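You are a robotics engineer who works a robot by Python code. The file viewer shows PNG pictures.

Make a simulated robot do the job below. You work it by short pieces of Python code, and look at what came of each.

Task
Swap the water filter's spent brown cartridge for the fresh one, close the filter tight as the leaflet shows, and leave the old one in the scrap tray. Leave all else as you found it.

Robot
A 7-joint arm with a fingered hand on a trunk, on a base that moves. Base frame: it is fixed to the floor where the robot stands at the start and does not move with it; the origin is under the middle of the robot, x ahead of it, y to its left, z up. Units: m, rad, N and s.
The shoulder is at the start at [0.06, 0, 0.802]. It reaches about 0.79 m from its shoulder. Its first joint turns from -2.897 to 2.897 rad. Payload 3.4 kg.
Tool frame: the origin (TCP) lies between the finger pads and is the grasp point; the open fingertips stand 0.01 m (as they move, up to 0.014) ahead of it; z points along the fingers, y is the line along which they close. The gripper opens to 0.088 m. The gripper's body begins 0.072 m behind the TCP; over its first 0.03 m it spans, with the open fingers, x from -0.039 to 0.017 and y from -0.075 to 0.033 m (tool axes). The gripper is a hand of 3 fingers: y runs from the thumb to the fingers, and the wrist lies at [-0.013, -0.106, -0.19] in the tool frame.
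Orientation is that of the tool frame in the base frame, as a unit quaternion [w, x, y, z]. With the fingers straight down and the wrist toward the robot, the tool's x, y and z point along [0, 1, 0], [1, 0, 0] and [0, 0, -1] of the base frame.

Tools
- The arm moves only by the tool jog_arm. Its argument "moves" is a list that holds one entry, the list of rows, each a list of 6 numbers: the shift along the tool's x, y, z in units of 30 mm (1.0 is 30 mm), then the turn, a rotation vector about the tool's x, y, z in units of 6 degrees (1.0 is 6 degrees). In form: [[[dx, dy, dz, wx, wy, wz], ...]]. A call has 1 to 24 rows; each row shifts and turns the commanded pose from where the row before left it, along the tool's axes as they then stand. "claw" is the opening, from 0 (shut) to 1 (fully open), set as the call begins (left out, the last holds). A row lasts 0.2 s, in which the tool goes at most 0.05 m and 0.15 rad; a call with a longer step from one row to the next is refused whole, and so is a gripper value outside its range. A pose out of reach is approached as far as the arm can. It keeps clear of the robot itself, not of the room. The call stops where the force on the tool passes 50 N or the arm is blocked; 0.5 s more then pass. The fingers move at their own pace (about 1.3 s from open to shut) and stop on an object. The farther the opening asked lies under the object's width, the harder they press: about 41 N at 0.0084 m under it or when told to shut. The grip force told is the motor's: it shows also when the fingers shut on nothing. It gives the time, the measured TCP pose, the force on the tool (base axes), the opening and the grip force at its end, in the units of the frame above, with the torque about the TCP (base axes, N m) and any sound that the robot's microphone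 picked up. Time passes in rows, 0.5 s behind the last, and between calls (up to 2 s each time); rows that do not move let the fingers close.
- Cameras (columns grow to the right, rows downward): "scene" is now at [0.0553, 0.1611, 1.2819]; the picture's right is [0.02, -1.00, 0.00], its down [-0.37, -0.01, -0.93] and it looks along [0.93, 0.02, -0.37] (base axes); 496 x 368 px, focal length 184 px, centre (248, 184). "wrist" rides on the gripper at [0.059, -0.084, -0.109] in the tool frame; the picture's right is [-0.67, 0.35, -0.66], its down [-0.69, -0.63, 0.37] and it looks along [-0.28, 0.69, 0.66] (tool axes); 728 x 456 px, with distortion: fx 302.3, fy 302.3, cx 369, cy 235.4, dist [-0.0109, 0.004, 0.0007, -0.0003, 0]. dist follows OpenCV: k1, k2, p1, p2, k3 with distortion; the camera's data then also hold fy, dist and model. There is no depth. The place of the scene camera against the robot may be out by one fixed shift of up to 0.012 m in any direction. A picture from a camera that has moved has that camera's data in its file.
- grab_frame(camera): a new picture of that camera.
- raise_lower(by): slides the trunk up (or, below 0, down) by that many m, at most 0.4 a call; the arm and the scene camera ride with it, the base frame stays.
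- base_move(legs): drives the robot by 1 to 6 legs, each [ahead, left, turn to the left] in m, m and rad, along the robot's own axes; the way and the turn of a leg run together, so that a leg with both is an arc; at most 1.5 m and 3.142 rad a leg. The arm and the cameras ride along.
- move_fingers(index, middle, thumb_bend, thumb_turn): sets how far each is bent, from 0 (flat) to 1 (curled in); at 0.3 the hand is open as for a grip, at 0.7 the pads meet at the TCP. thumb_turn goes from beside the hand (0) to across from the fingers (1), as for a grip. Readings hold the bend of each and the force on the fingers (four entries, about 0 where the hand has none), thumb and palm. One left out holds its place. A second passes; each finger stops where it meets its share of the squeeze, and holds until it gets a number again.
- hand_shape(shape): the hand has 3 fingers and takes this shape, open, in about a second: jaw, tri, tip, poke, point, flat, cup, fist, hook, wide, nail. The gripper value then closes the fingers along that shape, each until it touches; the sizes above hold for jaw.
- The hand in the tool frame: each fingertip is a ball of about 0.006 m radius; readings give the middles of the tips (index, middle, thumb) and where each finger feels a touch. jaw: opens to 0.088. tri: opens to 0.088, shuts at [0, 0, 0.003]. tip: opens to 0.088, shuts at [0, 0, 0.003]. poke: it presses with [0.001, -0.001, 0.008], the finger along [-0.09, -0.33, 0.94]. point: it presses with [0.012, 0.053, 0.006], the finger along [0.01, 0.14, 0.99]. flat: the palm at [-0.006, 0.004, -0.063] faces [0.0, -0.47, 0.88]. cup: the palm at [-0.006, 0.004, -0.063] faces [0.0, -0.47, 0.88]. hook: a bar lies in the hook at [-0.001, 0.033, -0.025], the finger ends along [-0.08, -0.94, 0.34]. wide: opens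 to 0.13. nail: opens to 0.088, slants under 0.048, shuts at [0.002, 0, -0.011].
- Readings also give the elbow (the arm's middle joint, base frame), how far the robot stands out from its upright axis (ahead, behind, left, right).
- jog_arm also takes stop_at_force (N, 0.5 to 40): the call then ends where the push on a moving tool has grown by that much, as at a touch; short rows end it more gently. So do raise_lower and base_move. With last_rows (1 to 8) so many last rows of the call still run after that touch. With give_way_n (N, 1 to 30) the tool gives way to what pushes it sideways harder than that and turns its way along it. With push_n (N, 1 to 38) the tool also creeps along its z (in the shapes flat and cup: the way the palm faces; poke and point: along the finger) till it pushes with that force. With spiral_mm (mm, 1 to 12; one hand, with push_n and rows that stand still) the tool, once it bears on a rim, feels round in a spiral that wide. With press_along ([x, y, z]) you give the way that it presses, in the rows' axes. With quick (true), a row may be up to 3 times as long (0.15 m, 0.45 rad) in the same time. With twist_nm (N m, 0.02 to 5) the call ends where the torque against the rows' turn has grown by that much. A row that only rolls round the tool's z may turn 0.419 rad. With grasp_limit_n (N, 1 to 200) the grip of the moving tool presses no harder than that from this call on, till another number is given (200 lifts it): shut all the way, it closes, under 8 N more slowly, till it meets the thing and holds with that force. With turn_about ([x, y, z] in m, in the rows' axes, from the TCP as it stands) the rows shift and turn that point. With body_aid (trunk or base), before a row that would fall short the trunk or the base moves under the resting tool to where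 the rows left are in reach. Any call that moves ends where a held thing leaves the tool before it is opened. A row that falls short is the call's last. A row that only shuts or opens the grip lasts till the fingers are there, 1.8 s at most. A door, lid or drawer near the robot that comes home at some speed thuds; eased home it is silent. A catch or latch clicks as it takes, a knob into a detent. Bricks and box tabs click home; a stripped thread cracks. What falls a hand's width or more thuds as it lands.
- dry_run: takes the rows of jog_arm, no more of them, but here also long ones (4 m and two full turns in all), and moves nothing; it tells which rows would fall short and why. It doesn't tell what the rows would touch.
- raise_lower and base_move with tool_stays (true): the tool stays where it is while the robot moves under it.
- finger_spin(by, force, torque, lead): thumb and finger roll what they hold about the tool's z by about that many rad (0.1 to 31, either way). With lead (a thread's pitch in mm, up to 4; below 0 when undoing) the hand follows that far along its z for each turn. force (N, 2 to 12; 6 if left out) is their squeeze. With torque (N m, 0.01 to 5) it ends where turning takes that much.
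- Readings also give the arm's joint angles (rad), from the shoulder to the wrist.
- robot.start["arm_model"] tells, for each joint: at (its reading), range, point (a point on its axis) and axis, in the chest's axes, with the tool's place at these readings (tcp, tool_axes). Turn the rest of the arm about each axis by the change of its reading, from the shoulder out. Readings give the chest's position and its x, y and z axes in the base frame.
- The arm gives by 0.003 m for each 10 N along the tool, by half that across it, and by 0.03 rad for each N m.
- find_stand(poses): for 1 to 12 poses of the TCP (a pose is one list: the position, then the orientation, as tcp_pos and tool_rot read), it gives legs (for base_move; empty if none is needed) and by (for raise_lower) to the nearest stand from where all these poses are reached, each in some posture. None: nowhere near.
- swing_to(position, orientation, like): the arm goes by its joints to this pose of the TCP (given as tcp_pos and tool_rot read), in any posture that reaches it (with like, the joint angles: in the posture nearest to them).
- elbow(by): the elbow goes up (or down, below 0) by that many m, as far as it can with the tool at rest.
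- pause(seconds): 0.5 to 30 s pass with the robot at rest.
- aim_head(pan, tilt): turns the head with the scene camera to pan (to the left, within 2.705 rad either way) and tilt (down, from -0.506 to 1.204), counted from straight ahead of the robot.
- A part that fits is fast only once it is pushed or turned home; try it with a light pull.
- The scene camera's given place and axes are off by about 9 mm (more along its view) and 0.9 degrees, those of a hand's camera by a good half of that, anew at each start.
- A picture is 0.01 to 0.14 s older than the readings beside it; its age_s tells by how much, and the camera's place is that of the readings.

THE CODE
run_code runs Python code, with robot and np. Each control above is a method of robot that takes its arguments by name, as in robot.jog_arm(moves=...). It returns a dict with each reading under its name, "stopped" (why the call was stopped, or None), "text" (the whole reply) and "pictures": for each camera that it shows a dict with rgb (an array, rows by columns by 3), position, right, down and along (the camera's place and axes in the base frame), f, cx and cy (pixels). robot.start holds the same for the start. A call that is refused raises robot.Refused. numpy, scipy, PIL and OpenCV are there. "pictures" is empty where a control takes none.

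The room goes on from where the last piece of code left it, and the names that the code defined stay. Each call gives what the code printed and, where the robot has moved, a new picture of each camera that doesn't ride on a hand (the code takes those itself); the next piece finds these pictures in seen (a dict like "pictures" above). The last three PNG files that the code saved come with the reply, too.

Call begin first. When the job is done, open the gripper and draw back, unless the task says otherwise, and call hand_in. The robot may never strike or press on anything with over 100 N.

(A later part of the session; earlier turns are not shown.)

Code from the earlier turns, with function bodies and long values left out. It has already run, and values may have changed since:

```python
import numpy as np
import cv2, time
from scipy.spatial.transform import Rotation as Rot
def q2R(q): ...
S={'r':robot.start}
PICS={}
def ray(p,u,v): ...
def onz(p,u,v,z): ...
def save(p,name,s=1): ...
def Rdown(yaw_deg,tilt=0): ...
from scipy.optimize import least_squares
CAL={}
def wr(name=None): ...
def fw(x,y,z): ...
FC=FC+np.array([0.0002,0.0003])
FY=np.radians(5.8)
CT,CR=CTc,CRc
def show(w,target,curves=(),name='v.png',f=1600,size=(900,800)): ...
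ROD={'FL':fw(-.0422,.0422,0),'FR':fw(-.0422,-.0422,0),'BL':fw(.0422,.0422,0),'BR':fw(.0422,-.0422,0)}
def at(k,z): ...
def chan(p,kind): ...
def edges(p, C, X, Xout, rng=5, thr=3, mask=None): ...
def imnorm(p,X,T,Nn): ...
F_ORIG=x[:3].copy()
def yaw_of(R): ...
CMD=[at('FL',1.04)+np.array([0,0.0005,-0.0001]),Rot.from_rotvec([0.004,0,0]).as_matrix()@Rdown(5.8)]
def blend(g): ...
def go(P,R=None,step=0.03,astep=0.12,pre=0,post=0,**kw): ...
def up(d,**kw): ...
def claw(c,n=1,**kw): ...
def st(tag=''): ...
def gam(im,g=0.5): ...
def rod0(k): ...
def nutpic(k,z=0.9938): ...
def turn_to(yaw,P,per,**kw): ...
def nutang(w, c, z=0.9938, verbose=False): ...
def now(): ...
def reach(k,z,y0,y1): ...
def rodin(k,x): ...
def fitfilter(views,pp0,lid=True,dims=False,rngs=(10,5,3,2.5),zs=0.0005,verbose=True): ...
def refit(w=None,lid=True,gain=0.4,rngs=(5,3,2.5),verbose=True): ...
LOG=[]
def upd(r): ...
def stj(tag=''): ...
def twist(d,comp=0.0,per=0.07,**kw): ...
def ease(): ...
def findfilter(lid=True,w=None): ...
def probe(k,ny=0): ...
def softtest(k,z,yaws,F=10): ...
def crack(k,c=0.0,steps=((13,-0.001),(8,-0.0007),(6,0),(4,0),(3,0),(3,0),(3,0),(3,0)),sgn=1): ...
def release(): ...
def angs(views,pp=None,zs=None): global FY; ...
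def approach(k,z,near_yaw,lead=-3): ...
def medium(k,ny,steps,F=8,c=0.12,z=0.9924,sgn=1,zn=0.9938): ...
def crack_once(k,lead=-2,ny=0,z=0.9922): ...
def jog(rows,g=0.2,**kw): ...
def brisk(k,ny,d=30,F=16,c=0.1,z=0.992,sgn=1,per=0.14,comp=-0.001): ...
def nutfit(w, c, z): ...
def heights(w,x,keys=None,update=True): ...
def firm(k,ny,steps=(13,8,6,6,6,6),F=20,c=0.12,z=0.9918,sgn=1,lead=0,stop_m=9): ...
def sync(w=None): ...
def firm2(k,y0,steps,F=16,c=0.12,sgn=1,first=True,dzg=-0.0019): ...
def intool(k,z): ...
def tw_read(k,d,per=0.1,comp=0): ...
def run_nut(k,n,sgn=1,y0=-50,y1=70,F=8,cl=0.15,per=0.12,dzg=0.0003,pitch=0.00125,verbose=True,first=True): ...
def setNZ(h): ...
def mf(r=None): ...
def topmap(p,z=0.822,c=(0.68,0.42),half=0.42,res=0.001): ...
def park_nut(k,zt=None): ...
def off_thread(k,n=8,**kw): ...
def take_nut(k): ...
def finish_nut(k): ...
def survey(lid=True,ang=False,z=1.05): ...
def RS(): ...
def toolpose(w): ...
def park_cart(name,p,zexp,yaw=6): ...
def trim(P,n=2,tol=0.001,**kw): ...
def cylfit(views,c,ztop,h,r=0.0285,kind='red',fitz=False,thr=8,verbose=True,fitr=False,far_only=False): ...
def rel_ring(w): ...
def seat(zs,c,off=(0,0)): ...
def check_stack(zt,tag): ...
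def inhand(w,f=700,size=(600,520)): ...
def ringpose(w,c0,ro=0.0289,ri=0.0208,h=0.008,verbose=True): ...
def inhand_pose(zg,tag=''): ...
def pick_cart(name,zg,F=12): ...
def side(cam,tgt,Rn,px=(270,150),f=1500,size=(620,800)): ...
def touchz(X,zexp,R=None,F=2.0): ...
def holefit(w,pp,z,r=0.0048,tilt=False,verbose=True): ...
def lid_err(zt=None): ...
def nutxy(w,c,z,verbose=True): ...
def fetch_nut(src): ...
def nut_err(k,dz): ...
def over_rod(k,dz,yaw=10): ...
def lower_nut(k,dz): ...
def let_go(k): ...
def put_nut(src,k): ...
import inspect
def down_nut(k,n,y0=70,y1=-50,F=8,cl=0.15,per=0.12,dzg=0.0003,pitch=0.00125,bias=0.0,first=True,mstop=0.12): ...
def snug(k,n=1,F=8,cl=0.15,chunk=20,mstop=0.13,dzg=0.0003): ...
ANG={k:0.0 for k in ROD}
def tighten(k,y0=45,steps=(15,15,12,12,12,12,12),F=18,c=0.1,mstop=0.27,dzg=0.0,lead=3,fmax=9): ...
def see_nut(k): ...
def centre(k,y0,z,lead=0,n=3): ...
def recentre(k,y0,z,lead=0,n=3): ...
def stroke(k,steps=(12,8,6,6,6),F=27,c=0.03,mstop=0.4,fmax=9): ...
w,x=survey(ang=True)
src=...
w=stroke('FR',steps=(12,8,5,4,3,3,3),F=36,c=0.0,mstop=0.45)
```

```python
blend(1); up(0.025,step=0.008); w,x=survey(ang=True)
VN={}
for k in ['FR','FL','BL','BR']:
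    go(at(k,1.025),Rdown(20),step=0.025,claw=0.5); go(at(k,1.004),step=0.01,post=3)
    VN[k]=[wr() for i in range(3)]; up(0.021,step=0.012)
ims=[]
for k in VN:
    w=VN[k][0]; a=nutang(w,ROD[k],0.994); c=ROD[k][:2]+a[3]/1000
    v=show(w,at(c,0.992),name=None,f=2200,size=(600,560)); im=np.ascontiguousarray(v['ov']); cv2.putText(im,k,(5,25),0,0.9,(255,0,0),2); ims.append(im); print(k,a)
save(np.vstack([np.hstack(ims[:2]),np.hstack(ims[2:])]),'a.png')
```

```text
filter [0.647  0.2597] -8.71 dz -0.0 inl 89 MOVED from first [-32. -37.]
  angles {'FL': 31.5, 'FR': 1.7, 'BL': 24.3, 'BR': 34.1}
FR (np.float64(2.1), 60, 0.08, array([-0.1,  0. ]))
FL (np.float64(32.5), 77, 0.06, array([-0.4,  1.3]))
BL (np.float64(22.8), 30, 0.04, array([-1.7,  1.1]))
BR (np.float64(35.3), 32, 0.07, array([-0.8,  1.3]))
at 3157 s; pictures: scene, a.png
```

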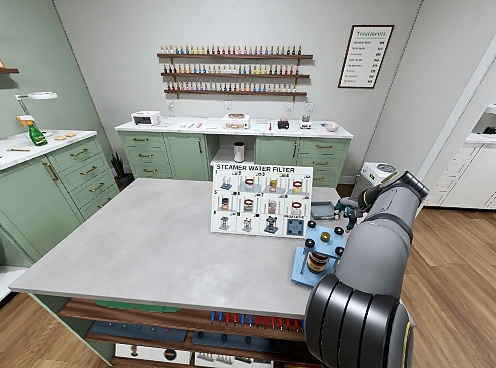

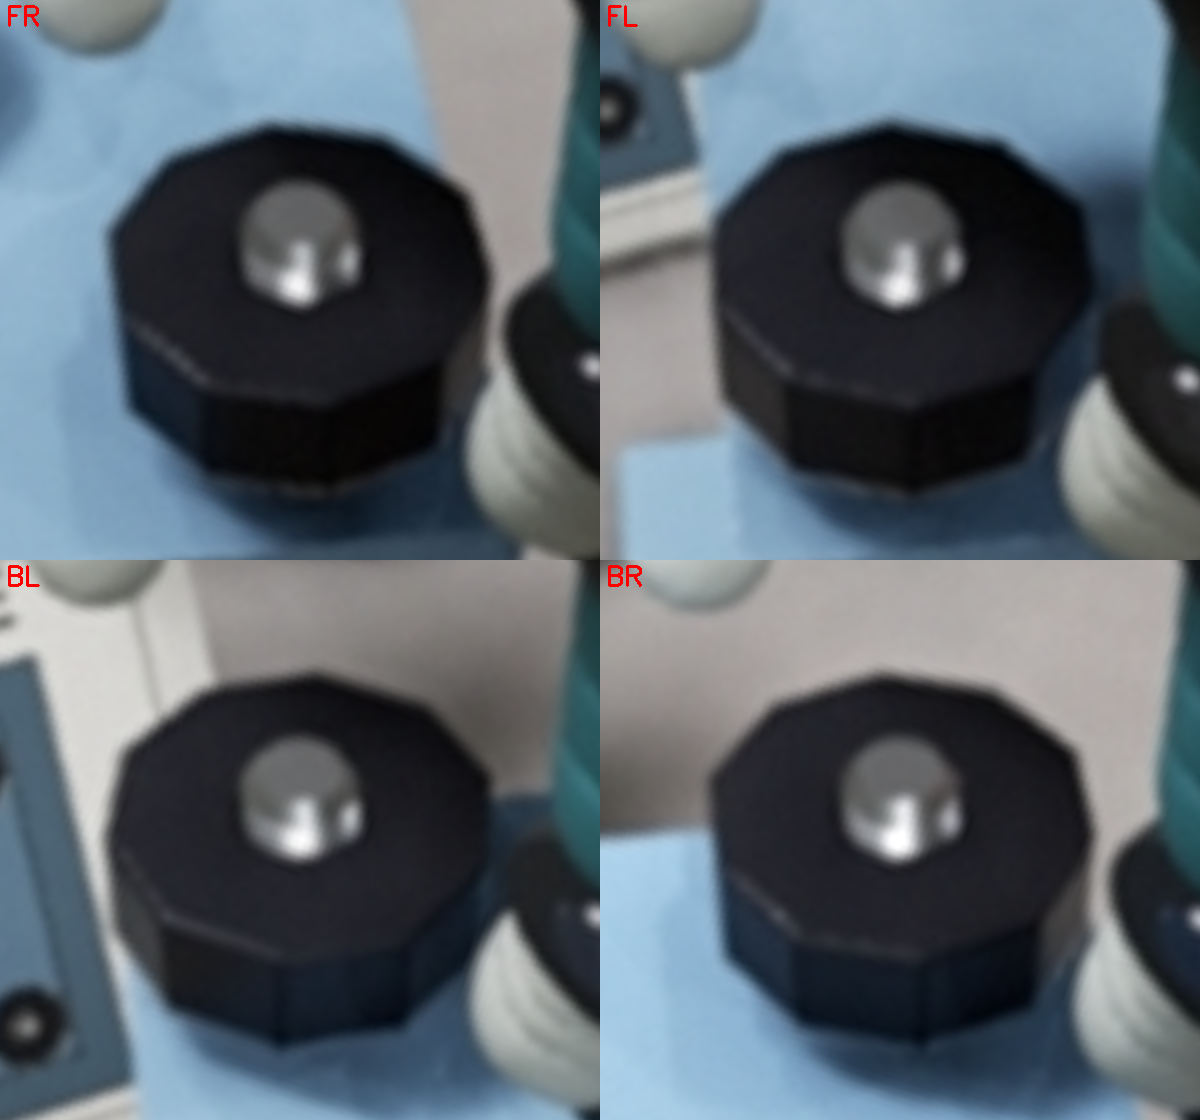

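```python
def protr(w,k,z=0.994):
    C=chan(w,'dark'); L=chan(w,'light'); a=nutang(w,ROD[k],z); c=ROD[k][:2]+a[3]/1000; cam=w['position']
    va=np.arctan2(c[1]-cam[1],c[0]-cam[0]); e1=np.array([np.cos(va),np.sin(va)])
    y=np.r_[c,np.radians(a[0])+FY,0.0126]
    th=va+np.radians(np.arange(-180,180,2.)); far=np.cos(th-va)>0; keep=np.abs(np.cos(th-va))>0.35; th=th[keep]; far=far[keep]
    zz=np.where(far,z,z-0.008); d=np.c_[np.cos(th),np.sin(th),0*th]
    for rng in (5,3):
        X=at(y[:2],0)+0.0129*d+np.c_[0*th,0*th,zz]; n=imnorm(w,X,np.c_[-np.sin(th),np.cos(th),0*th],d)
        ok,u=edges(w,C,X,n,rng,thr=8); P=np.array([onz(w,*uv,zi) for uv,zi in zip(u,zz)])[ok]
        def f(y):
            q=P[:,:2]-y[:2]; r=np.hypot(*q.T); t=(np.arctan2(q[:,1],q[:,0])-y[2])%(np.pi/5)-np.pi/10
            return (r*np.cos(t)-y[3])*1000
        y=least_squares(f,y,loss='cauchy',f_scale=0.15,x_scale=[.001,.001,.1,.001]).x
    th=va+np.radians(np.arange(-50,51,4.)); d=np.c_[np.cos(th),np.sin(th),0*th]
    X=at(y[:2],z+0.004)+0.004*d; n=imnorm(w,X,np.c_[-np.sin(th),np.cos(th),0*th],d); ok,u=edges(w,L,X,n,4,thr=6)
    W=np.array([ray(w,*uv) for uv in u[ok]])
    g=lambda zr: np.hypot(*((cam+W*((zr[0]-cam[2])/W[:,2])[:,None])[:,:2]-y[:2]).T)*1000-4
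    zr=least_squares(g,[z+0.004],x_scale=[.001],loss='cauchy',f_scale=0.2).x[0]
    # near base edge of the rod
    th=va+np.pi+np.radians(np.arange(-30,31,4.)); d=np.c_[np.cos(th),np.sin(th),0*th]
    X=at(y[:2],z)+0.004*d; n=imnorm(w,X,np.c_[-np.sin(th),np.cos(th),0*th],d); ok,u=edges(w,L,X,n,4,thr=6)
    rb=np.median([np.hypot(*(onz(w,*uv,z)[:2]-y[:2])) for uv in u[ok]])
    return round((zr-z)*1000,2),round(y[3]*1000,2),round(np.degrees(y[2]-FY)%36,1),round(rb*1000,2)
for k in VN: print(k,[tuple(map(float,protr(w,k))) for w in VN[k]])
```

```text
FR [(3.83, 13.76, 1.7, 3.94), (3.84, 13.76, 1.5, 3.94), (3.82, 13.76, 1.4, 3.96)]
FL [(3.55, 13.6, 32.2, 4.01), (3.56, 13.59, 32.0, 4.01), (3.54, 13.6, 32.2, 4.01)]
BL [(3.39, 13.66, 23.3, 3.9), (3.39, 13.66, 23.2, 3.9), (3.4, 13.66, 23.3, 3.9)]
BR [(3.48, 13.76, 33.7, 4.01), (3.48, 13.76, 33.7, 4.01), (3.49, 13.76, 33.8, 4.02)]
at 3157 s; pictures: none, as the robot has not moved
```

```python
print(list(PICS.keys())); print(F_ORIG)
RO={k:rodin(k,np.r_[F_ORIG[:3],0]) for k in ROD}
for n in ['c1','c2','c3','c4','c7','c8','c9','c11','t1','n1','n2','p1']:
    w=CAL[n]; print(n,w['position'].round(3),{k:round(float(np.linalg.norm(w['position']-at(RO[k],0.994))),3) for k in RO})
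ims=[]
for k in ['t1','n1','n2','p1']:
    im=np.ascontiguousarray(CAL[k]['rgb']).copy(); cv2.putText(im,k,(5,20),0,0.7,(255,0,0),2); ims.append(im)
save(np.vstack([np.hstack(ims[:2]),np.hstack(ims[2:])]),'m.png')
```

```text
['w0', 's1', 'w1', 's2', 'w2', 'c1', 'c2', 'c3', 'c4', 'c5', 'c6', 'c7', 'c8', 'c9', 'c11', 's3']
[0.67879556 0.29663255 0.12076069]
c1 [0.596 0.421 1.213] {'FL': 0.239, 'FR': 0.282, 'BL': 0.262, 'BR': 0.302}
c2 [0.456 0.366 1.164] {'FL': 0.247, 'FR': 0.277, 'BL': 0.311, 'BR': 0.336}
c3 [0.412 0.344 1.048] {'FL': 0.226, 'FR': 0.254, 'BL': 0.308, 'BR': 0.329}
c4 [0.497 0.455 1.195] {'FL': 0.271, 'FR': 0.322, 'BL': 0.317, 'BR': 0.362}
c7 [0.545 0.359 1.235] {'FL': 0.257, 'FR': 0.282, 'BL': 0.296, 'BR': 0.317}
c8 [0.513 0.241 1.192] {'FL': 0.249, 'FR': 0.237, 'BL': 0.301, 'BR': 0.291}
c9 [0.599 0.138 1.196] {'FL': 0.283, 'FR': 0.234, 'BL': 0.311, 'BR': 0.268}
c11 [0.515 0.302 1.154] {'FL': 0.201, 'FR': 0.211, 'BL': 0.26, 'BR': 0.268}
t1 [0.697 0.138 1.134] {'FL': 0.249, 'FR': 0.187, 'BL': 0.249, 'BR': 0.188}
n1 [0.517 0.367 1.152] {'FL': 0.198, 'FR': 0.233, 'BL': 0.255, 'BR': 0.283}
n2 [0.518 0.367 1.154] {'FL': 0.199, 'FR': 0.234, 'BL': 0.255, 'BR': 0.283}
p1 [0.471 0.553 1.154] {'FL': 0.316, 'FR': 0.383, 'BL': 0.359, 'BR': 0.42}
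at 3157 s; pictures: m.png
```

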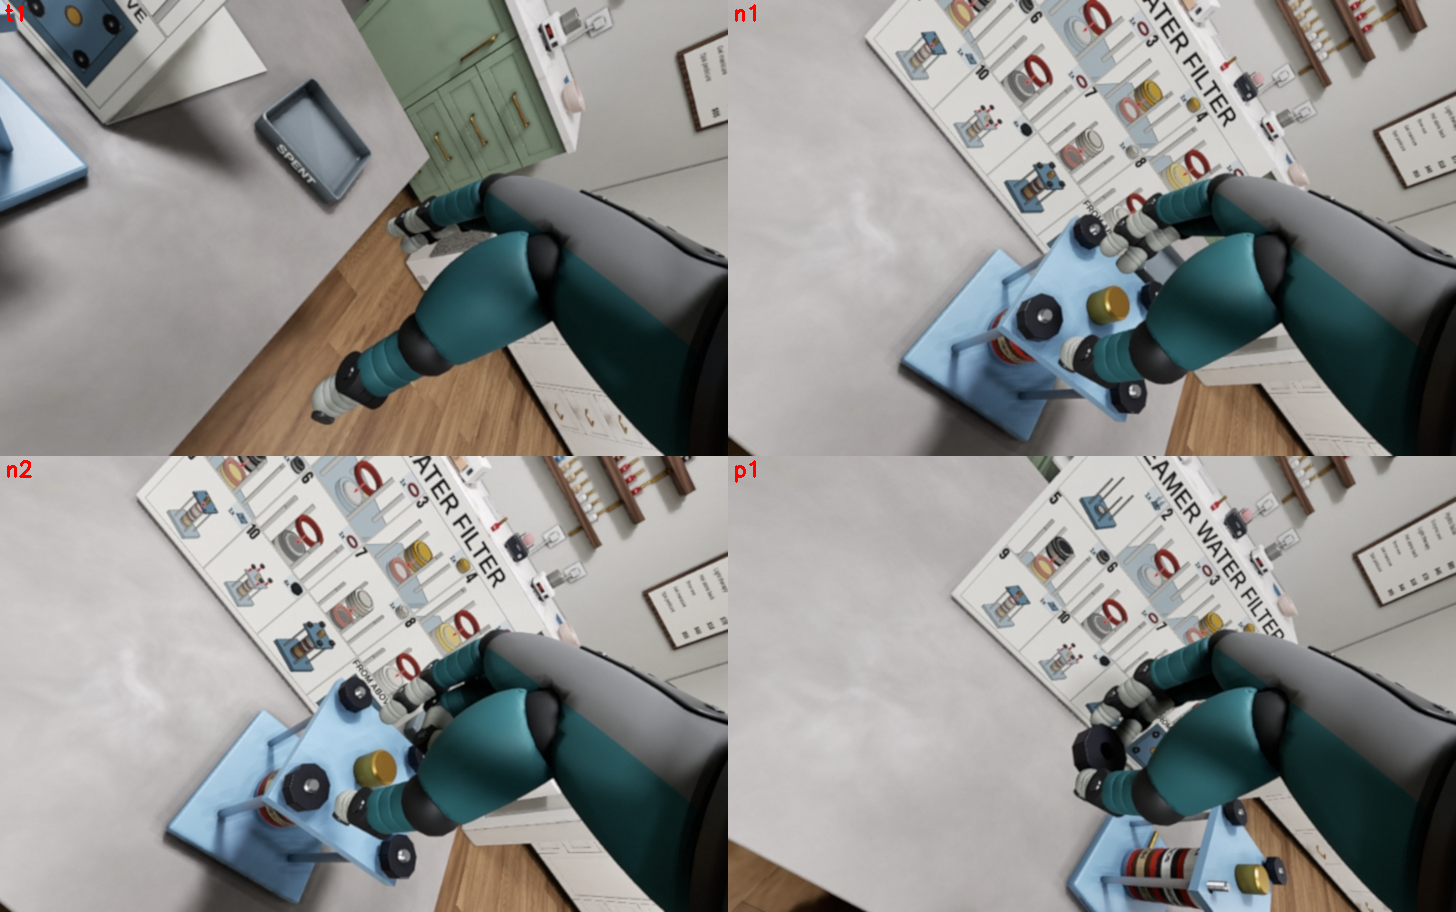

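```python
import collections,re
keys=collections.Counter()
for t in LOG:
    for l in t.split('\n'): keys[l.split(':')[0][:60]]+=1
print(keys)
for t in LOG:
    for l in t.split('\n'):
        if re.search('sound|heard|click|crack|thud|micro',l): print(t.split('\n')[0] if t.startswith('time') else [x for x in t.split('\n') if x.startswith('time')],l)
print(S['r'].keys())
```

```text
Counter({'time_s': 1485, 'tcp_pos': 1485, 'tool_rot': 1485, 'ft_force': 1485, 'moment': 1485, 'finger_gap': 1485, 'finger_force': 1485, 'shape': 1485, 'bend': 1485, 'finger forces': 1485, 'fingertips': 1485, 'joint angles': 1485, 'elbow': 1485, 'trunk travel left (down, up)': 1485, 'robot x, y, heading': 1485, 'stands out': 1485, 'chest position': 1485, 'chest axes': 1485, 'head pan, tilt': 1485, "joints allow a turn about the tool's z of": 1468, 'touch': 714, 'mean force': 576, 'stopped in row 9': 12, 'stopped in row 7': 4, 'stopped in row 1': 3, 'stopped in row 8': 3, 'stopped in row 4': 2, 'stopped in row 5': 2, 'out of reach, approached as far as the arm can': 1, 'stopped in row 3': 1, 'stopped in row 11': 1, 'stopped in row 6': 1, 'stopped in row 10': 1, 'stopped in row 17': 1, 'stopped in row 18': 1, 'stopped in row 15': 1, 'stopped in row 14': 1, 'stopped in row 2': 1})
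dict_keys(['stopped', 'text', 'time_s', 'tcp_pos', 'tool_rot', 'ft_force', 'moment', 'finger_gap', 'finger_force', 'shape', 'bend', 'finger forces', 'fingertips', 'joint angles', 'elbow', "joints allow a turn about the tool's z of", 'trunk travel left (down, up)', 'robot x, y, heading', 'stands out', 'chest position', 'chest axes', 'head pan, tilt', 'pictures'])
at 3157 s; pictures: none, as the robot has not moved
```

```python
w,x=survey(ang=True)
centre('FL',35,0.9938,lead=6); w=stroke('FL',steps=(12,8,5,4,3,3,3),F=36,c=0.0,mstop=0.47)
```

```text
filter [0.6463 0.2605] -8.64 dz 0.1 inl 91  from first [-32. -36.]
  angles {'FL': 31.6, 'FR': 2.3, 'BL': 24.5, 'BR': 34.8}
  above: off [0.7 0.5] ang 34.1 68
  at: e tool [-0.3 -0.3  0.8] ang 33.4 72 yaw 49.4 flat 48.7
  at: e tool [ 0.1 -0.6 -1.5] ang 33.0 54 yaw 49.4 flat 48.3
  at: e tool [1.4 1.  1.1] ang 32.7 52 yaw 49.3 flat 48.0
  soft span 36.0 x 0.0002 0.001 F [0.5, -0.2, -0.8]
  shut span 33.1 x -0.0002 0.0009 F [0.0, -2.1, -1.1] Mz -0.03 
   tw 12 Mz 0.01 F [-2.6, -1.7, 0.8] span 31.7 x -0.2 -3.2 ang 32.0 d 0.7 ff 31.0 34.2  
   tw 8 Mz 0.06 F [-2.6, -1.1, -0.1] span 33.0 x 0.4 -6.1 ang 33.0 d -1.0 ff 31.8 34.5  
   tw 5 Mz 0.23 F [-2.0, -0.5, -0.5] span 32.2 x 1.0 -6.1 ang 33.0 d 0.0 ff 33.7 34.8  
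   tw 4 Mz 0.29 F [-2.7, -1.6, 0.1] span 31.7 x 2.5 -6.1 ang 31.9 d 1.1 ff 34.4 36.6  
   tw 3 Mz 0.49 F [0.3, 0.2, -0.3] span 31.7 x 2.5 -6.1 ang 32.5 d -0.6 ff 38.5 37.5  
   unwind Mz 0.38 F [3.3, -3.9, 0.6]
  (off cmd by [-1.8  6.1 -0.2] )
  (off cmd by [-1.5  4.8 -0. ] )
  FL angle 14.3 turned in all 33.5 F [0.3, 0.8, -0.2]
at 3179 s; pictures: scene
```

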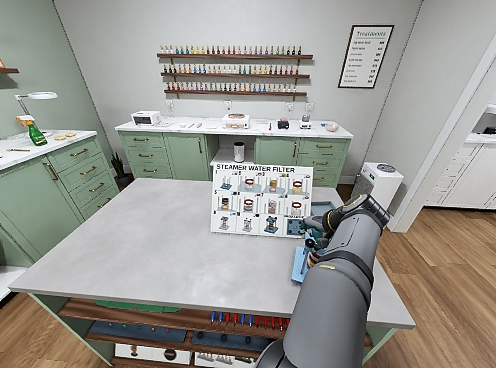

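```python
for t in LOG[-4:]:
    print([l for l in t.split('\n') if l.split(':')[0] in('time_s','tcp_pos','tool_rot','ft_force','moment','fingertips','finger forces')])
blend(1); up(0.025,step=0.008); w,x=survey(ang=True); heights(w,x)
show(w,fw(0,0,0.985),name='a.png',f=1100,size=(900,800))
```

```text
['time_s: 3175.0', 'tcp_pos: [0.6088, 0.3099, 0.9945]', 'tool_rot: [0.002, 0.586, 0.811, 0.001]', 'ft_force: [0.3, 0.2, -0.3]', 'moment: [0.05, -0.03, 0.49]', 'finger forces: [38.5, 0.0, 0.0, 0.0, 37.5, 0.2]', 'fingertips: [[0.0025, 0.0171, 0.002], [-0.0071, -0.0019, -0.0492], [-0.0061, -0.0146, 0.0011]]']
['time_s: 3176.0', 'tcp_pos: [0.6107, 0.3074, 0.9944]', 'tool_rot: [0.001, 0.486, 0.874, -0.002]', 'ft_force: [3.3, -3.9, 0.6]', 'moment: [0.0, 0.0, 0.38]', 'finger forces: [35.5, 0.1, 0.0, 0.0, 35.6, 0.0]', 'fingertips: [[0.0002, 0.0169, 0.0036], [-0.0071, -0.0019, -0.0492], [-0.0003, -0.0145, 0.0024]]']
['time_s: 3176.8', 'tcp_pos: [0.6092, 0.3147, 0.9942]', 'tool_rot: [-0.001, 0.487, 0.873, -0.001]', 'ft_force: [3.8, 11.7, 1.4]', 'moment: [0.01, 0.0, -0.05]', 'finger forces: [7.3, 0.1, 0.0, 0.1, 11.2, 0.0]', 'fingertips: [[0.0001, 0.0136, 0.0027], [-0.0071, -0.0009, -0.0501], [0.0118, 0.0019, -0.0042]]']
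['time_s: 3178.6', 'tcp_pos: [0.6095, 0.3134, 0.9944]', 'tool_rot: [-0.001, 0.488, 0.873, -0.001]', 'ft_force: [0.3, 0.8, -0.2]', 'moment: [-0.05, 0.0, 0.0]', 'finger forces: [0.1, 0.2, 0.0, 0.0, 0.0, 0.1]', 'fingertips: [[0.0003, 0.0257, 0.0035], [-0.0081, -0.0031, -0.04], [0.0003, -0.0286, 0.0026]]']
  (off cmd by [ 1.  -5.3 -0.9] )
  (off cmd by [ 0.7 -5.3 -0.9] )
  (off cmd by [-1.1 -7.  -0.3] )
  (off cmd by [-1.  -4.4 -0.5] )
filter [0.6453 0.2617] -8.66 dz -0.6 inl 91 MOVED from first [-34. -35.]
  angles {'FL': 12.8, 'FR': 3.1, 'BL': 24.8, 'BR': 35.0}
  resync [-0.7 -3.3 -0.4]
  heights {'FL': (996.4, 12.6, 0.2, 45.0), 'BR': (995.0, 35.2, 0.7, 55.0), 'FR': (995.5, 1.6, 0.7, 34.0), 'BL': (995.1, 22.3, 0.4, 42.0)}
at 3183 s; pictures: scene, a.png
```

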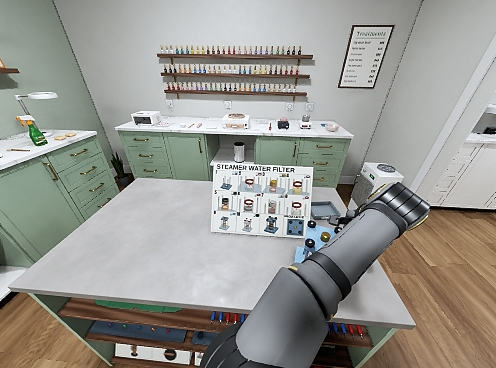

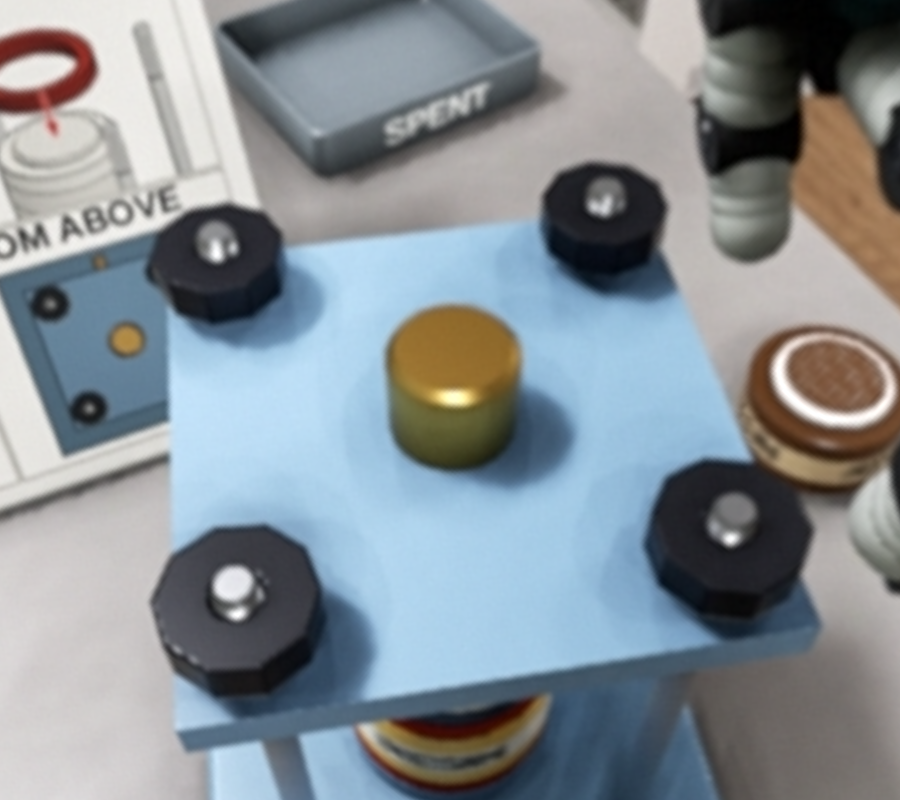

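```python
ANG['FL']=70
centre('FL',35,0.9938,lead=3); w=stroke('FL',steps=(12,8,5,5,5,5),F=27,c=0.03,mstop=0.33)
```

```text
(off cmd by [ 4.1  1.1 -1. ] )
  above: off [ 1.5 -1.6] ang 12.7 51
  at: e tool [ 0.6 -1.5 -0.1] ang 13.2 66 yaw 25.0 flat 25.5
  at: e tool [ 0.2 -0.7 -0.9] ang 13.4 75 yaw 25.1 flat 25.7
  at: e tool [-0.3 -0.4  0.8] ang 12.7 55 yaw 25.0 flat 25.0
  soft span 35.0 x 0.0014 0.0002 F [2.0, 0.9, 0.0]
  shut span 32.7 x 0.0003 -0.0002 F [1.8, 1.6, -0.2] Mz 0.01 
   tw 12 Mz 0.05 F [2.8, 0.6, 0.3] span 32.8 x 0.3 0.3 ang 35.0 d 13.7 ff 26.1 23.8  
   tw 8 Mz 0.06 F [1.6, -1.8, -0.1] span 32.2 x 0.3 0.0 ang 27.8 d 7.2 ff 25.8 24.2  
   tw 5 Mz 0.02 F [0.9, 0.7, 1.1] span 32.4 x 0.3 -1.7 ang 25.2 d 2.6 ff 26.6 25.6  
   tw 5 Mz 0.01 F [1.1, -0.8, -0.2] span 32.5 x 0.3 0.0 ang 19.7 d 5.5 ff 25.7 24.3  
   tw 5 Mz 0.04 F [1.5, -0.7, -0.8] span 32.5 x 0.3 0.0 ang 13.8 d 5.9 ff 25.8 24.7  
   tw 5 Mz 0.03 F [4.3, -2.2, -0.2] span 32.5 x 0.3 0.0 ang 8.4 d 5.4 ff 27.5 23.1  
  FL angle 9.0 turned in all 109.7 F [0.0, 0.6, 0.2]
at 3199 s; pictures: scene
```

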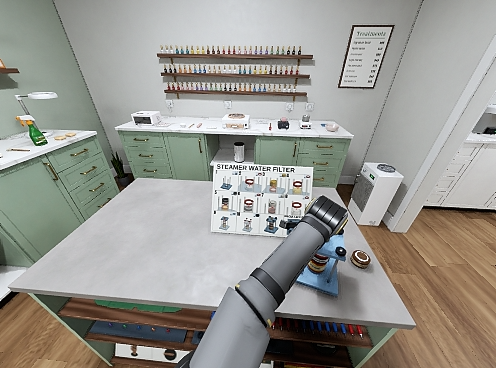

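```python
print([l for t in LOG[-60:] for l in t.split('\n') if re.search('sound|heard|click|crack|thud|micro',l)])
recentre('FL',50,0.9938,lead=0); w=stroke('FL',steps=(10,8,8,8,8,8,8,8,8),F=14,c=0.1,mstop=0.16)
```

```text
[]
  at: e tool [-0.3  0.2  0.4] ang 8.6 43 yaw 54.1 flat 53.9
  soft span 35.4 x -0.0004 0.0005 F [0.7, 1.6, 0.5]
  shut span 33.5 x -0.001 0.0005 F [0.7, 0.3, 0.1] Mz -0.02 
   tw 10 Mz 0.01 F [1.2, 1.2, 0.3] span 33.2 x -1.0 -1.9 ang 5.3 d 3.3 ff 14.2 12.3  
   tw 8 Mz 0.09 F [0.4, 1.6, 0.1] span 33.2 x -1.0 -1.9 ang 35.3 d 6.0 ff 14.4 12.9  
   tw 8 Mz 0.19 F [1.9, 1.9, 1.4] span 33.7 x -1.0 -3.4 ang 33.3 d 2.0 ff 15.2 12.9  
   unwind Mz 0.11 F [1.8, 0.4, 0.8]
  FL angle 32.3 turned in all 122.0 F [0.7, -0.2, -0.2]
at 3210 s; pictures: scene
```

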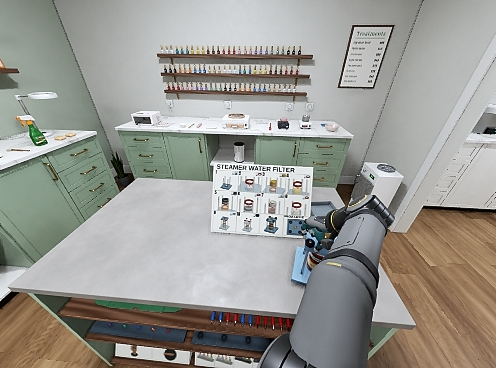

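```python
up(0.025,step=0.01); w,x=survey(ang=True)
print(CT,CR)
for n in ['st1','st2','st3','lid0','lid1','lid2','c3']: print(n,CAL[n]['position'].round(3),toolpose(CAL[n])[0].round(3),toolpose(CAL[n])[1].round(2).tolist())
```

```text
filter [0.6452 0.2597] -8.83 dz -0.2 inl 88 MOVED from first [-34. -37.]
  angles {'FL': 31.9, 'FR': 2.7, 'BL': 25.1, 'BR': 33.9}
[ 0.06275461 -0.0862971  -0.10335724] [[-0.66833928 -0.68870648 -0.28108004]
 [ 0.34742689 -0.62313296  0.70071383]
 [-0.65773639  0.37065982  0.65573938]]
st1 [0.428 0.299 1.102] [0.548 0.273 1.019] [[-0.31, 0.93, 0.2], [0.95, 0.3, 0.07], [0.0, 0.21, -0.98]]
st2 [0.426 0.299 1.102] [0.546 0.273 1.019] [[-0.31, 0.93, 0.2], [0.95, 0.31, 0.06], [-0.0, 0.21, -0.98]]
st3 [0.431 0.3   1.101] [0.551 0.274 1.018] [[-0.31, 0.93, 0.2], [0.95, 0.3, 0.07], [0.01, 0.21, -0.98]]
lid0 [0.57  0.335 1.099] [0.648 0.262 0.996] [[0.12, 0.99, 0.0], [0.99, -0.12, -0.0], [-0.0, 0.0, -1.0]]
lid1 [0.569 0.334 1.134] [0.647 0.261 1.031] [[0.12, 0.99, -0.0], [0.99, -0.12, -0.0], [-0.0, -0.0, -1.0]]
lid2 [0.546 0.642 0.987] [0.639 0.589 0.883] [[-0.11, 0.99, -0.0], [0.99, 0.11, 0.0], [0.0, -0.0, -1.0]]
c3 [0.412 0.344 1.048] [0.525 0.271 0.984] [[0.02, 0.95, 0.31], [0.99, 0.01, -0.11], [-0.11, 0.31, -0.94]]
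at 3215 s; pictures: scene
```

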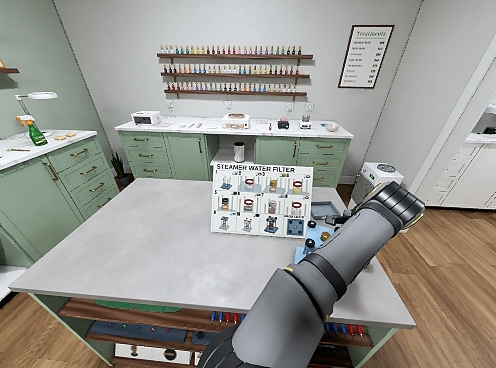

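```python
def same_view(name):
    w0=CAL[name]; x0=fitfilter([w0],list(F_ORIG[:3]),lid=True,rngs=(5,3,2.5),verbose=False); P0,R0=toolpose(w0)
    Rz=Rot.from_euler('z',FY-x0[2]).as_matrix(); P=at(FC,0)+Rz@(P0-at(x0,0)); return P,Rz@R0,x0
P,R,x0=same_view('c3'); print(P,x0,S['inl'])
go(at(P,1.05),R,step=0.03); go(P,R,step=0.02,post=4,stop_at_force=4); trim(P)
WS=[wr() for i in range(4)]; w=WS[0]; x=fitfilter([w],[*FC,FY],lid=True,rngs=(5,3,2.5),verbose=False); print(x,S['inl'])
a=show(CAL['c3'],at(x0,0.985+x0[3]),name=None,f=2200,size=(1400,520))['ov']; b=show(w,at(x,0.985+x[3]),name=None,f=2200,size=(1400,520))['ov']
save(np.vstack([a,b]),'a.png')
```

```text
[0.49152235 0.27666621 0.98403236] [6.77361641e-01 2.96348422e-01 1.20037645e-01 3.83505372e-04
 7.28857119e-02 8.35774981e-01 8.23793691e-01 5.57875309e-02
 9.80226016e-01 9.69265592e-01] 102
  !!  ['out of reach, approached as far as the arm can: row 3 (row 3: joint 3 at its end (1 is at the shoulder); short by 0.021 m and 0.052 rad)']
  !!  ['out of reach, approached as far as the arm can: row 2 (row 2: joint 3 at its end (1 is at the shoulder); short by 0.019 m and 0.035 rad)']
  (off cmd by [ 3.6 -1.1 -2.6] )
  !!  ['out of reach, approached as far as the arm can: row 1 (row 1: joint 3, 4 at its end (1 is at the shoulder); short by 0.003 m and 0.0 rad)']
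  trim 2 [-7.2  2.  -2.6]
[ 6.46666371e-01  2.59852815e-01 -1.44669780e-01  7.71455662e-04
  7.28857119e-02  8.35774981e-01  8.23793691e-01  5.57875309e-02
  9.80226016e-01  9.69265592e-01] 112
at 3224 s; pictures: scene, a.png
```

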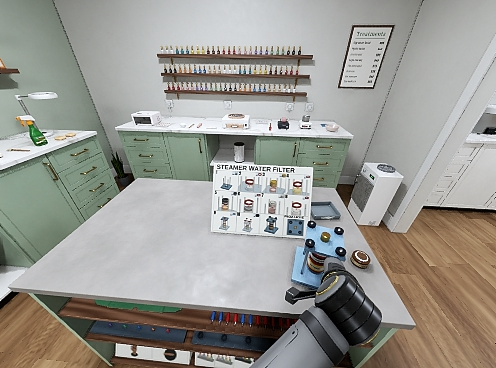

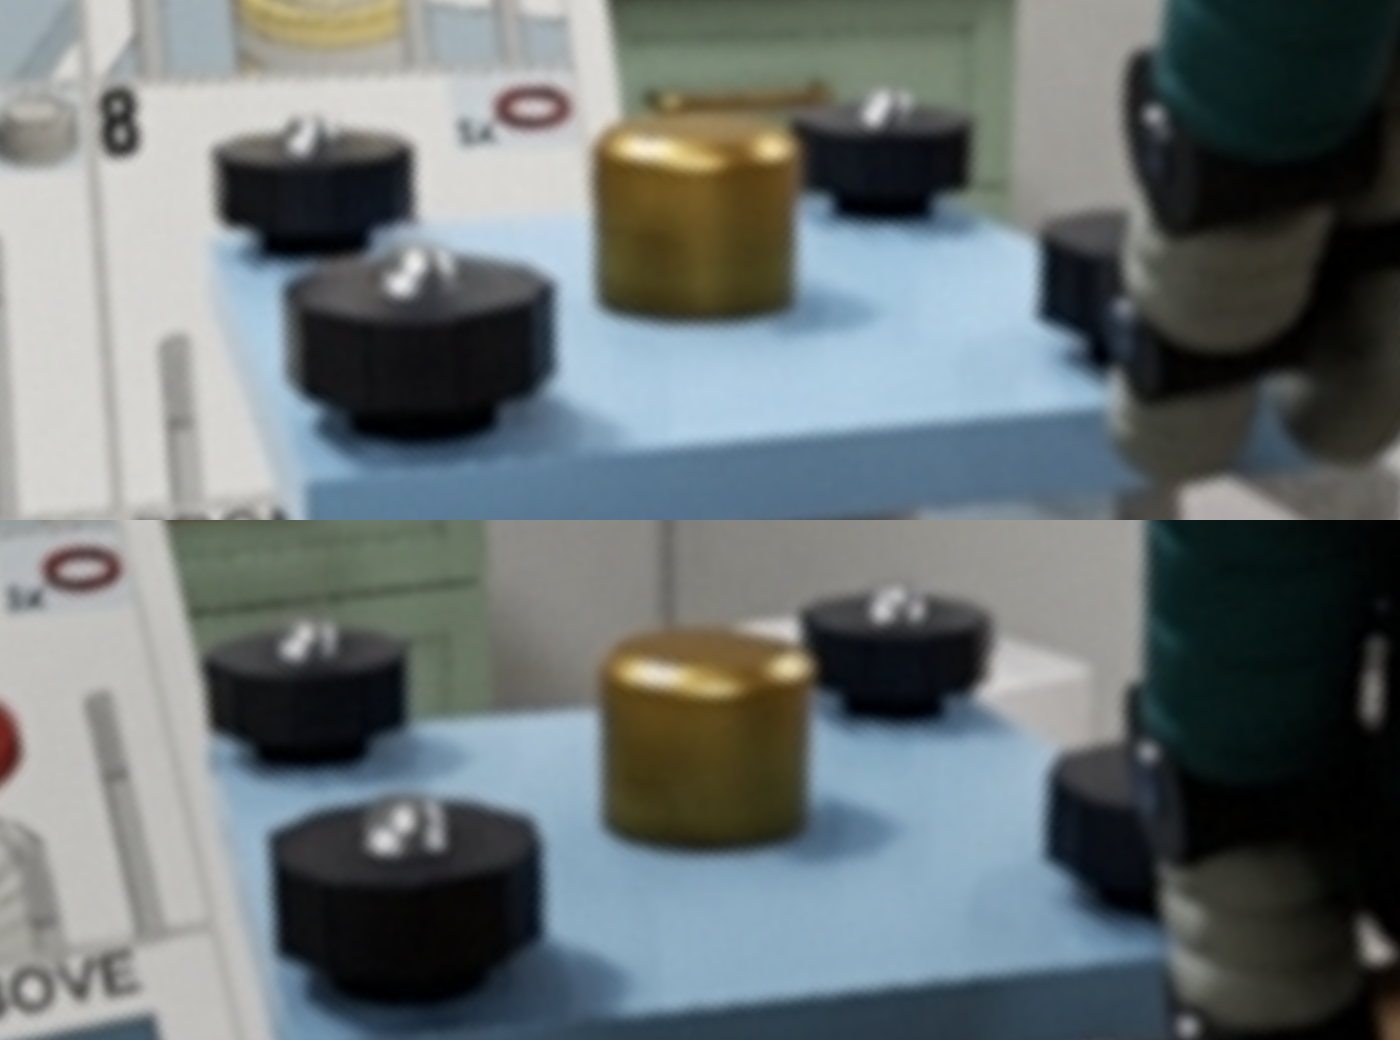

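```python
stj('now')
go(CMD[0]+[0.02,0,0.04],step=0.015); go(at(CMD[0]+[0.03,0,0],1.05),Rdown(0),step=0.015); w,x=survey(ang=True); stj('survey')
def feel(k,seq,F=14,c=0.1,fmax=9,close=True,opn=True):
    # seq: list of (sgn, step_deg, max_n, m_stop); sgn -1 tightens
    P0=CMD[0].copy(); last=S['A'][k]
    if close:
        r=claw(c,2,grasp_limit_n=8)
        if F>8: r=claw(c,2,grasp_limit_n=F)
    r=S['r']; t=r['fingertips']; span0=t[0][1]-t[2][1]; print('  shut span %.1f'%(span0*1000),'F',r['ft_force'],'Mz',r['moment'][2],r['stopped'] or '')
    bad=bool(r['stopped']) or span0<0.027
    for sg,d,n,ms in seq:
        if bad: break
        for i in range(n):
            r=twist(sg*d,0,per=0.09); t=r['fingertips']; span=t[0][1]-t[2][1]
            try: c_,a,w,_=see_nut(k)
            except Exception: a=None
            da=None
            if a is not None: da=(last-a+18)%36-18; ANG[k]+=da; last=a; S['A'][k]=a
            m=r['moment'][2]
            print('   tw',sg*d,'Mz',m,'F',r['ft_force'],'span %.1f x %.1f %.1f'%(span*1000,t[0][0]*1000,t[2][0]*1000),'ang',a,'d',da and round(da,1),r['stopped'] or '')
            if r['stopped'] or np.linalg.norm(r['ft_force'])>fmax or span<max(0.025,span0-0.004): bad=True; break
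            if -sg*m>=ms: break
    if opn or bad:
        claw(c,1,grasp_limit_n=8); r=claw(0.45,1); CMD[0]=P0
        c_,a,w,n=see_nut(k)
        if a is not None: ANG[k]+=(last-a+18)%36-18; S['A'][k]=a
        print(' ',k,'angle',a,'turned in all',round(ANG[k],1),'F',r['ft_force'])
    return not bad
ANG['BR']=0
centre('BR',10,0.9938); feel('BR',[(1,6,5,0.16),(-1,6,7,0.0)],F=14)
```

```text
now t 3224.2  p [0.4986, 0.2744, 0.9862] yaw -12.2 F [-0.1, -0.7, -0.2] M [-0.03, 0.01, 0.04] gap 0.0379 ff [0.1, 0.0, 0.0]
      J [-1.859, 1.431, -2.557, 2.531, 1.04, 1.176, -0.641] chest [0.1759, 0.2557, 0.9466]  [3.316, 0.0]
  !!  ['out of reach, approached as far as the arm can: row 2 (row 2: joint 3 at its end (1 is at the shoulder); short by 0.007 m and 0.017 rad)']
filter [0.6456 0.2609] -8.46 dz 0.1 inl 85  from first [-33. -36.]
  angles {'FL': 32.1, 'FR': 3.3, 'BL': 24.8, 'BR': 35.5}
survey t 3228.6  p [0.5914, 0.2341, 1.0496] yaw -8.9 F [-0.4, 0.6, -0.4] M [-0.01, -0.04, 0.01] gap 0.0379 ff [0.1, 0.1, 0.0]
      J [-1.445, 0.813, -2.309, 1.915, 0.962, 1.281, -0.644] chest [0.1767, 0.2565, 0.944]  [1.92, -2.269]
  above: off [-0.2  0.6] ang 32.9 22
  at: e tool [-1.2 -0.4 -0.4] ang 0.1 18 yaw 6.3 flat 6.3
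  at: e tool [ 0.1 -0.9 -0.4] ang 35.9 17 yaw 6.3 flat 6.3
  shut span 33.2 F [2.3, -1.0, 0.4] Mz 0.03 
   tw 6 Mz -0.06 F [4.0, -0.8, 0.2] span 33.7 x -0.3 1.2 ang 0.7 d -3.8 
   tw 6 Mz -0.03 F [4.3, 1.3, 0.3] span 34.3 x -0.3 1.1 ang 8.7 d -8.0 
   tw 6 Mz -0.07 F [5.0, 1.5, -0.5] span 33.0 x -0.3 0.3 ang 14.8 d -6.1 
   tw 6 Mz 0.02 F [4.2, 1.2, -0.3] span 33.0 x -0.3 -1.9 ang 24.7 d -9.9 
   tw 6 Mz -0.07 F [3.4, 1.7, 0.4] span 33.0 x -0.3 -1.9 ang 31.2 d -6.5 
   tw -6 Mz 0.03 F [3.3, 1.3, -0.9] span 34.1 x -0.3 -2.4 ang 28.6 d 2.6 
  BR angle 27.9 turned in all -31.0 F [0.4, -0.6, 0.1]
at 3243 s; pictures: scene
```

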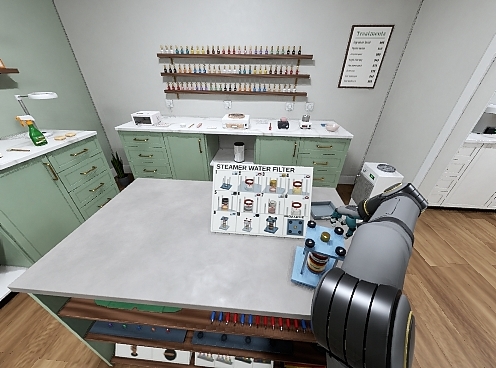

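```python
def parse(t):
    d={}
    for l in t.split('\n'):
        if ':' in l:
            k,v=l.split(':',1)
            try: d[k]=eval(v)
            except Exception: d[k]=v
    return d
D=[parse(t) for t in LOG]
n=0
for d in D:
    if d['time_s']<1500 and d['tcp_pos'][2]<1.0 and d['tcp_pos'][2]>0.985 and max(d['finger forces'])>4 and abs(d['moment'][2])>0.1:
        print(d['time_s'],np.round(d['tcp_pos'],3).tolist(),'yaw %.0f'%yaw_of(q2R(d['tool_rot'])),'Mz',d['moment'][2],'f',round(d['finger forces'][4]),d['shape']); n+=1
print(n)
```

```text
449.1 [0.629, 0.237, 0.991] yaw 2 Mz -0.12 f 32  tip
450.0 [0.628, 0.237, 0.992] yaw 10 Mz -0.23 f 33  tip
450.9 [0.628, 0.237, 0.992] yaw 15 Mz -0.38 f 36  tip
451.6 [0.629, 0.238, 0.992] yaw 19 Mz -0.48 f 38  tip
471.1 [0.696, 0.323, 0.992] yaw 23 Mz -0.17 f 27  tip
472.2 [0.696, 0.323, 0.992] yaw 27 Mz -0.34 f 28  tip
473.0 [0.693, 0.328, 0.992] yaw 32 Mz -0.25 f 29  tip
499.9 [0.715, 0.325, 0.992] yaw 13 Mz -0.13 f 8  tip
510.4 [0.715, 0.326, 0.991] yaw 10 Mz -0.14 f 12  tip
514.1 [0.711, 0.332, 0.992] yaw 40 Mz -0.15 f 16  tip
565.0 [0.714, 0.324, 0.992] yaw 13 Mz -0.11 f 36  tip
566.0 [0.714, 0.324, 0.991] yaw 21 Mz -0.28 f 38  tip
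566.9 [0.714, 0.323, 0.991] yaw 26 Mz -0.42 f 42  tip
567.6 [0.715, 0.324, 0.993] yaw 30 Mz -0.49 f 43  tip
568.5 [0.713, 0.329, 0.992] yaw 34 Mz -0.35 f 42  tip
582.5 [0.715, 0.324, 0.992] yaw 22 Mz -0.17 f 41  tip
583.4 [0.714, 0.323, 0.992] yaw 27 Mz -0.38 f 42  tip
584.2 [0.715, 0.322, 0.991] yaw 31 Mz -0.43 f 43  tip
584.9 [0.716, 0.322, 0.991] yaw 34 Mz -0.42 f 44  tip
585.6 [0.716, 0.32, 0.991] yaw 37 Mz -0.46 f 45  tip
586.5 [0.716, 0.32, 0.991] yaw 40 Mz -0.55 f 45  tip
587.4 [0.716, 0.32, 0.991] yaw 43 Mz -0.52 f 44  tip
588.2 [0.715, 0.325, 0.993] yaw 44 Mz -0.17 f 15  tip
604.1 [0.713, 0.324, 0.991] yaw -8 Mz -0.16 f 12  tip
620.3 [0.715, 0.323, 0.991] yaw 34 Mz -0.2 f 7  tip
657.1 [0.652, 0.224, 0.993] yaw 24 Mz -0.19 f 38  tip
658.0 [0.652, 0.224, 0.992] yaw 29 Mz -0.38 f 41  tip
687.9 [0.636, 0.223, 0.991] yaw -8 Mz -0.11 f 39  tip
689.3 [0.636, 0.222, 0.991] yaw 5 Mz -0.2 f 37  tip
693.3 [0.64, 0.222, 0.992] yaw 23 Mz -0.31 f 17  tip
704.3 [0.637, 0.225, 0.992] yaw 27 Mz -0.12 f 16  tip
705.1 [0.638, 0.224, 0.992] yaw 27 Mz -0.13 f 8  tip
729.1 [0.636, 0.219, 0.99] yaw 22 Mz -0.18 f 38  tip
730.0 [0.636, 0.219, 0.99] yaw 27 Mz -0.4 f 41  tip
731.0 [0.638, 0.218, 0.992] yaw 31 Mz -0.5 f 44  tip
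731.8 [0.636, 0.22, 0.991] yaw 34 Mz -0.17 f 35  tip
732.7 [0.637, 0.219, 0.992] yaw 34 Mz -0.11 f 0  tip
745.0 [0.639, 0.221, 0.993] yaw -12 Mz -0.13 f 9  tip
746.4 [0.639, 0.22, 0.993] yaw 3 Mz -0.23 f 11  tip
747.8 [0.639, 0.218, 0.992] yaw 18 Mz -0.12 f 6  tip
759.6 [0.637, 0.221, 0.991] yaw -1 Mz -0.22 f 24  tip
760.6 [0.637, 0.222, 0.991] yaw 5 Mz -0.33 f 27  tip
761.6 [0.638, 0.225, 0.993] yaw 12 Mz -0.18 f 23  tip
763.4 [0.638, 0.223, 0.993] yaw 23 Mz -0.11 f 23  tip
764.2 [0.638, 0.222, 0.993] yaw 23 Mz -0.13 f 9  tip
802.1 [0.642, 0.22, 0.992] yaw 75 Mz -0.16 f 4 <function tri at 0x7f3a6da29bc0>
844.0 [0.601, 0.233, 0.993] yaw 20 Mz -0.18 f 18  tip
845.0 [0.601, 0.233, 0.993] yaw 28 Mz -0.13 f 18  tip
846.5 [0.601, 0.233, 0.993] yaw 34 Mz -0.19 f 19  tip
847.5 [0.601, 0.233, 0.993] yaw 40 Mz -0.2 f 18  tip
848.5 [0.6, 0.232, 0.992] yaw 46 Mz -0.14 f 18  tip
849.4 [0.6, 0.232, 0.992] yaw 52 Mz -0.24 f 18  tip
850.3 [0.601, 0.232, 0.992] yaw 52 Mz -0.12 f 6  tip
862.3 [0.605, 0.236, 0.992] yaw -40 Mz 0.17 f 17  tip
864.9 [0.602, 0.234, 0.992] yaw -11 Mz -0.13 f 19  tip
866.3 [0.602, 0.236, 0.992] yaw 5 Mz -0.18 f 20  tip
867.7 [0.601, 0.237, 0.992] yaw 24 Mz -0.17 f 19  tip
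879.7 [0.602, 0.23, 0.992] yaw -27 Mz -0.16 f 14  tip
881.1 [0.601, 0.236, 0.992] yaw -7 Mz -0.13 f 13  tip
920.9 [0.601, 0.225, 0.994] yaw 27 Mz -0.17 f 7  tip
60
at 3243 s; pictures: none, as the robot has not moved
```

```python
recentre('BR',40,0.9938,lead=0); feel('BR',[(-1,8,7,0.14)],F=14)
recentre('BR',35,0.9938,lead=5); ok=feel('BR',[(-1,10,2,0.3),(-1,3,8,0.48)],F=36,c=0.0,opn=False)
if ok:
    ok=feel('BR',[(1,7,6,-0.08)],F=36,c=0.0,close=False,opn=True)
```

```text
at: e tool [ 0.6 -0.8 -0.7] ang 26.4 42 yaw 37.4 flat 35.8
  shut span 33.7 F [0.2, 0.5, 0.1] Mz -0.04 
   tw -8 Mz 0.05 F [3.2, 2.2, 0.4] span 32.1 x -0.5 -1.3 ang 23.6 d 2.8 
   tw -8 Mz 0.01 F [3.5, 2.0, -0.2] span 32.6 x -0.6 0.4 ang 13.6 d 10.0 
   tw -8 Mz 0.08 F [4.9, 1.8, -0.7] span 33.9 x -0.4 -1.3 ang 11.3 d 2.3 
   tw -8 Mz 0.09 F [4.6, 1.3, 0.0] span 33.9 x -0.4 -1.3 ang 3.6 d 7.7 
   tw -8 Mz 0.16 F [3.6, 1.5, 0.1] span 32.9 x 0.4 -1.8 ang 35.7 d 3.9 
  BR angle 35.8 turned in all -4.4 F [-0.1, 0.4, 0.3]
  at: e tool [ 0.1 -0.2 -0.3] ang 35.3 46 yaw 49.9 flat 49.7
  shut span 34.0 F [1.5, 0.0, 0.0] Mz -0.01 
   tw -10 Mz 0.06 F [-1.0, 1.9, -0.9] span 33.7 x 1.3 -3.3 ang 5.3 d -6.0 
   tw -10 Mz 0.07 F [-2.8, 2.6, 0.8] span 30.2 x 2.2 -5.2 ang 1.6 d 3.7 
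   tw -3 Mz 0.18 F [-2.0, 1.2, -0.3] span 32.5 x 2.2 -4.1 ang 35.2 d 2.4 
   tw -3 Mz 0.32 F [-0.7, 2.9, -0.6] span 32.5 x 2.2 -4.1 ang 35.8 d -0.6 
   tw -3 Mz 0.42 F [0.1, 3.2, 0.5] span 32.5 x 2.2 -4.1 ang 0.1 d -0.3 
   tw -3 Mz 0.49 F [1.0, 3.4, 0.0] span 32.3 x 2.2 -4.1 ang 35.9 d 0.2 
  shut span 32.3 F [1.0, 3.4, 0.0] Mz 0.49 
   tw 7 Mz 0.41 F [1.3, 1.3, 0.1] span 33.2 x 0.8 -2.1 ang 35.4 d 0.5 
   tw 7 Mz 0.37 F [1.9, -0.2, 0.1] span 33.8 x -0.1 1.0 ang 0.9 d -1.5 
   tw 7 Mz 0.33 F [1.9, -2.2, 0.3] span 33.2 x -0.1 5.2 ang 1.4 d -0.5 
   tw 7 Mz 0.15 F [4.2, -2.4, 0.8] span 32.0 x -0.1 7.5 ang 1.7 d -0.3 
   tw 7 Mz -0.02 F [3.7, -2.9, -0.3] span 32.1 x -0.1 7.9 ang 1.3 d 0.4 
  BR angle 13.5 turned in all -18.6 F [-0.2, 0.0, 0.4]
at 3271 s; pictures: scene
```

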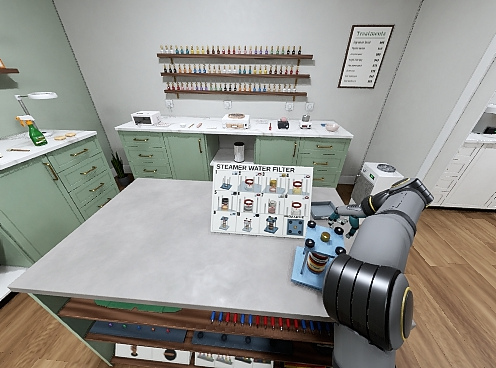

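```python
up(0.025,step=0.01); w,x=survey(ang=True); ANG['BL']=0
centre('BL',10,0.9938,lead=-3); ok=feel('BL',[(1,8,2,0.2),(1,4,7,0.42)],F=27,c=0.03,opn=False)
```

```text
filter [0.6458 0.2605] -8.45 dz -0.7 inl 85  from first [-33. -36.]
  angles {'FL': 32.1, 'FR': 1.3, 'BL': 24.2, 'BR': 14.8}
  above: off [-1.3  0.3] ang 25.2 27
  at: e tool [0.9 0.6 0.9] ang 25.4 31 yaw -4.4 flat -4.1
  at: e tool [-0.7 -0.3  0.2] ang 25.2 30 yaw -4.5 flat -4.3
  at: e tool [ 1.   0.  -0.4] ang 24.6 26 yaw -4.5 flat -4.9
  shut span 33.1 F [1.4, -1.5, 0.6] Mz -0.04 
   tw 8 Mz -0.16 F [0.7, -3.5, 0.8] span 33.1 x -0.1 2.7 ang 25.2 d -0.6 
   tw 8 Mz -0.29 F [2.7, -5.1, 1.0] span 32.8 x -0.1 4.9 ang 26.0 d -0.8 
   tw 4 Mz -0.33 F [3.0, -4.3, 0.5] span 32.6 x -0.1 3.9 ang 31.7 d -5.7 
   tw 4 Mz -0.27 F [3.4, -2.4, 0.3] span 33.4 x -0.9 2.1 ang 2.3 d -6.6 
   tw 4 Mz -0.19 F [2.3, 0.9, 0.2] span 31.9 x 2.6 -4.2 ang 22.3 d 16.0 
   tw 4 Mz -0.12 F [1.3, 0.7, 1.2] span 34.1 x 0.5 -1.9 ang 21.9 d 0.4 
   tw 4 Mz -0.17 F [1.0, -2.1, 0.3] span 33.6 x 0.5 -1.0 ang 22.4 d -0.5 
   tw 4 Mz -0.18 F [1.5, -2.0, 0.7] span 34.0 x 0.5 1.5 ang 24.2 d -1.8 
   tw 4 Mz -0.26 F [4.3, -2.6, 0.9] span 34.3 x 0.5 3.9 ang 23.2 d 1.0
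at 3291 s; pictures: scene
```

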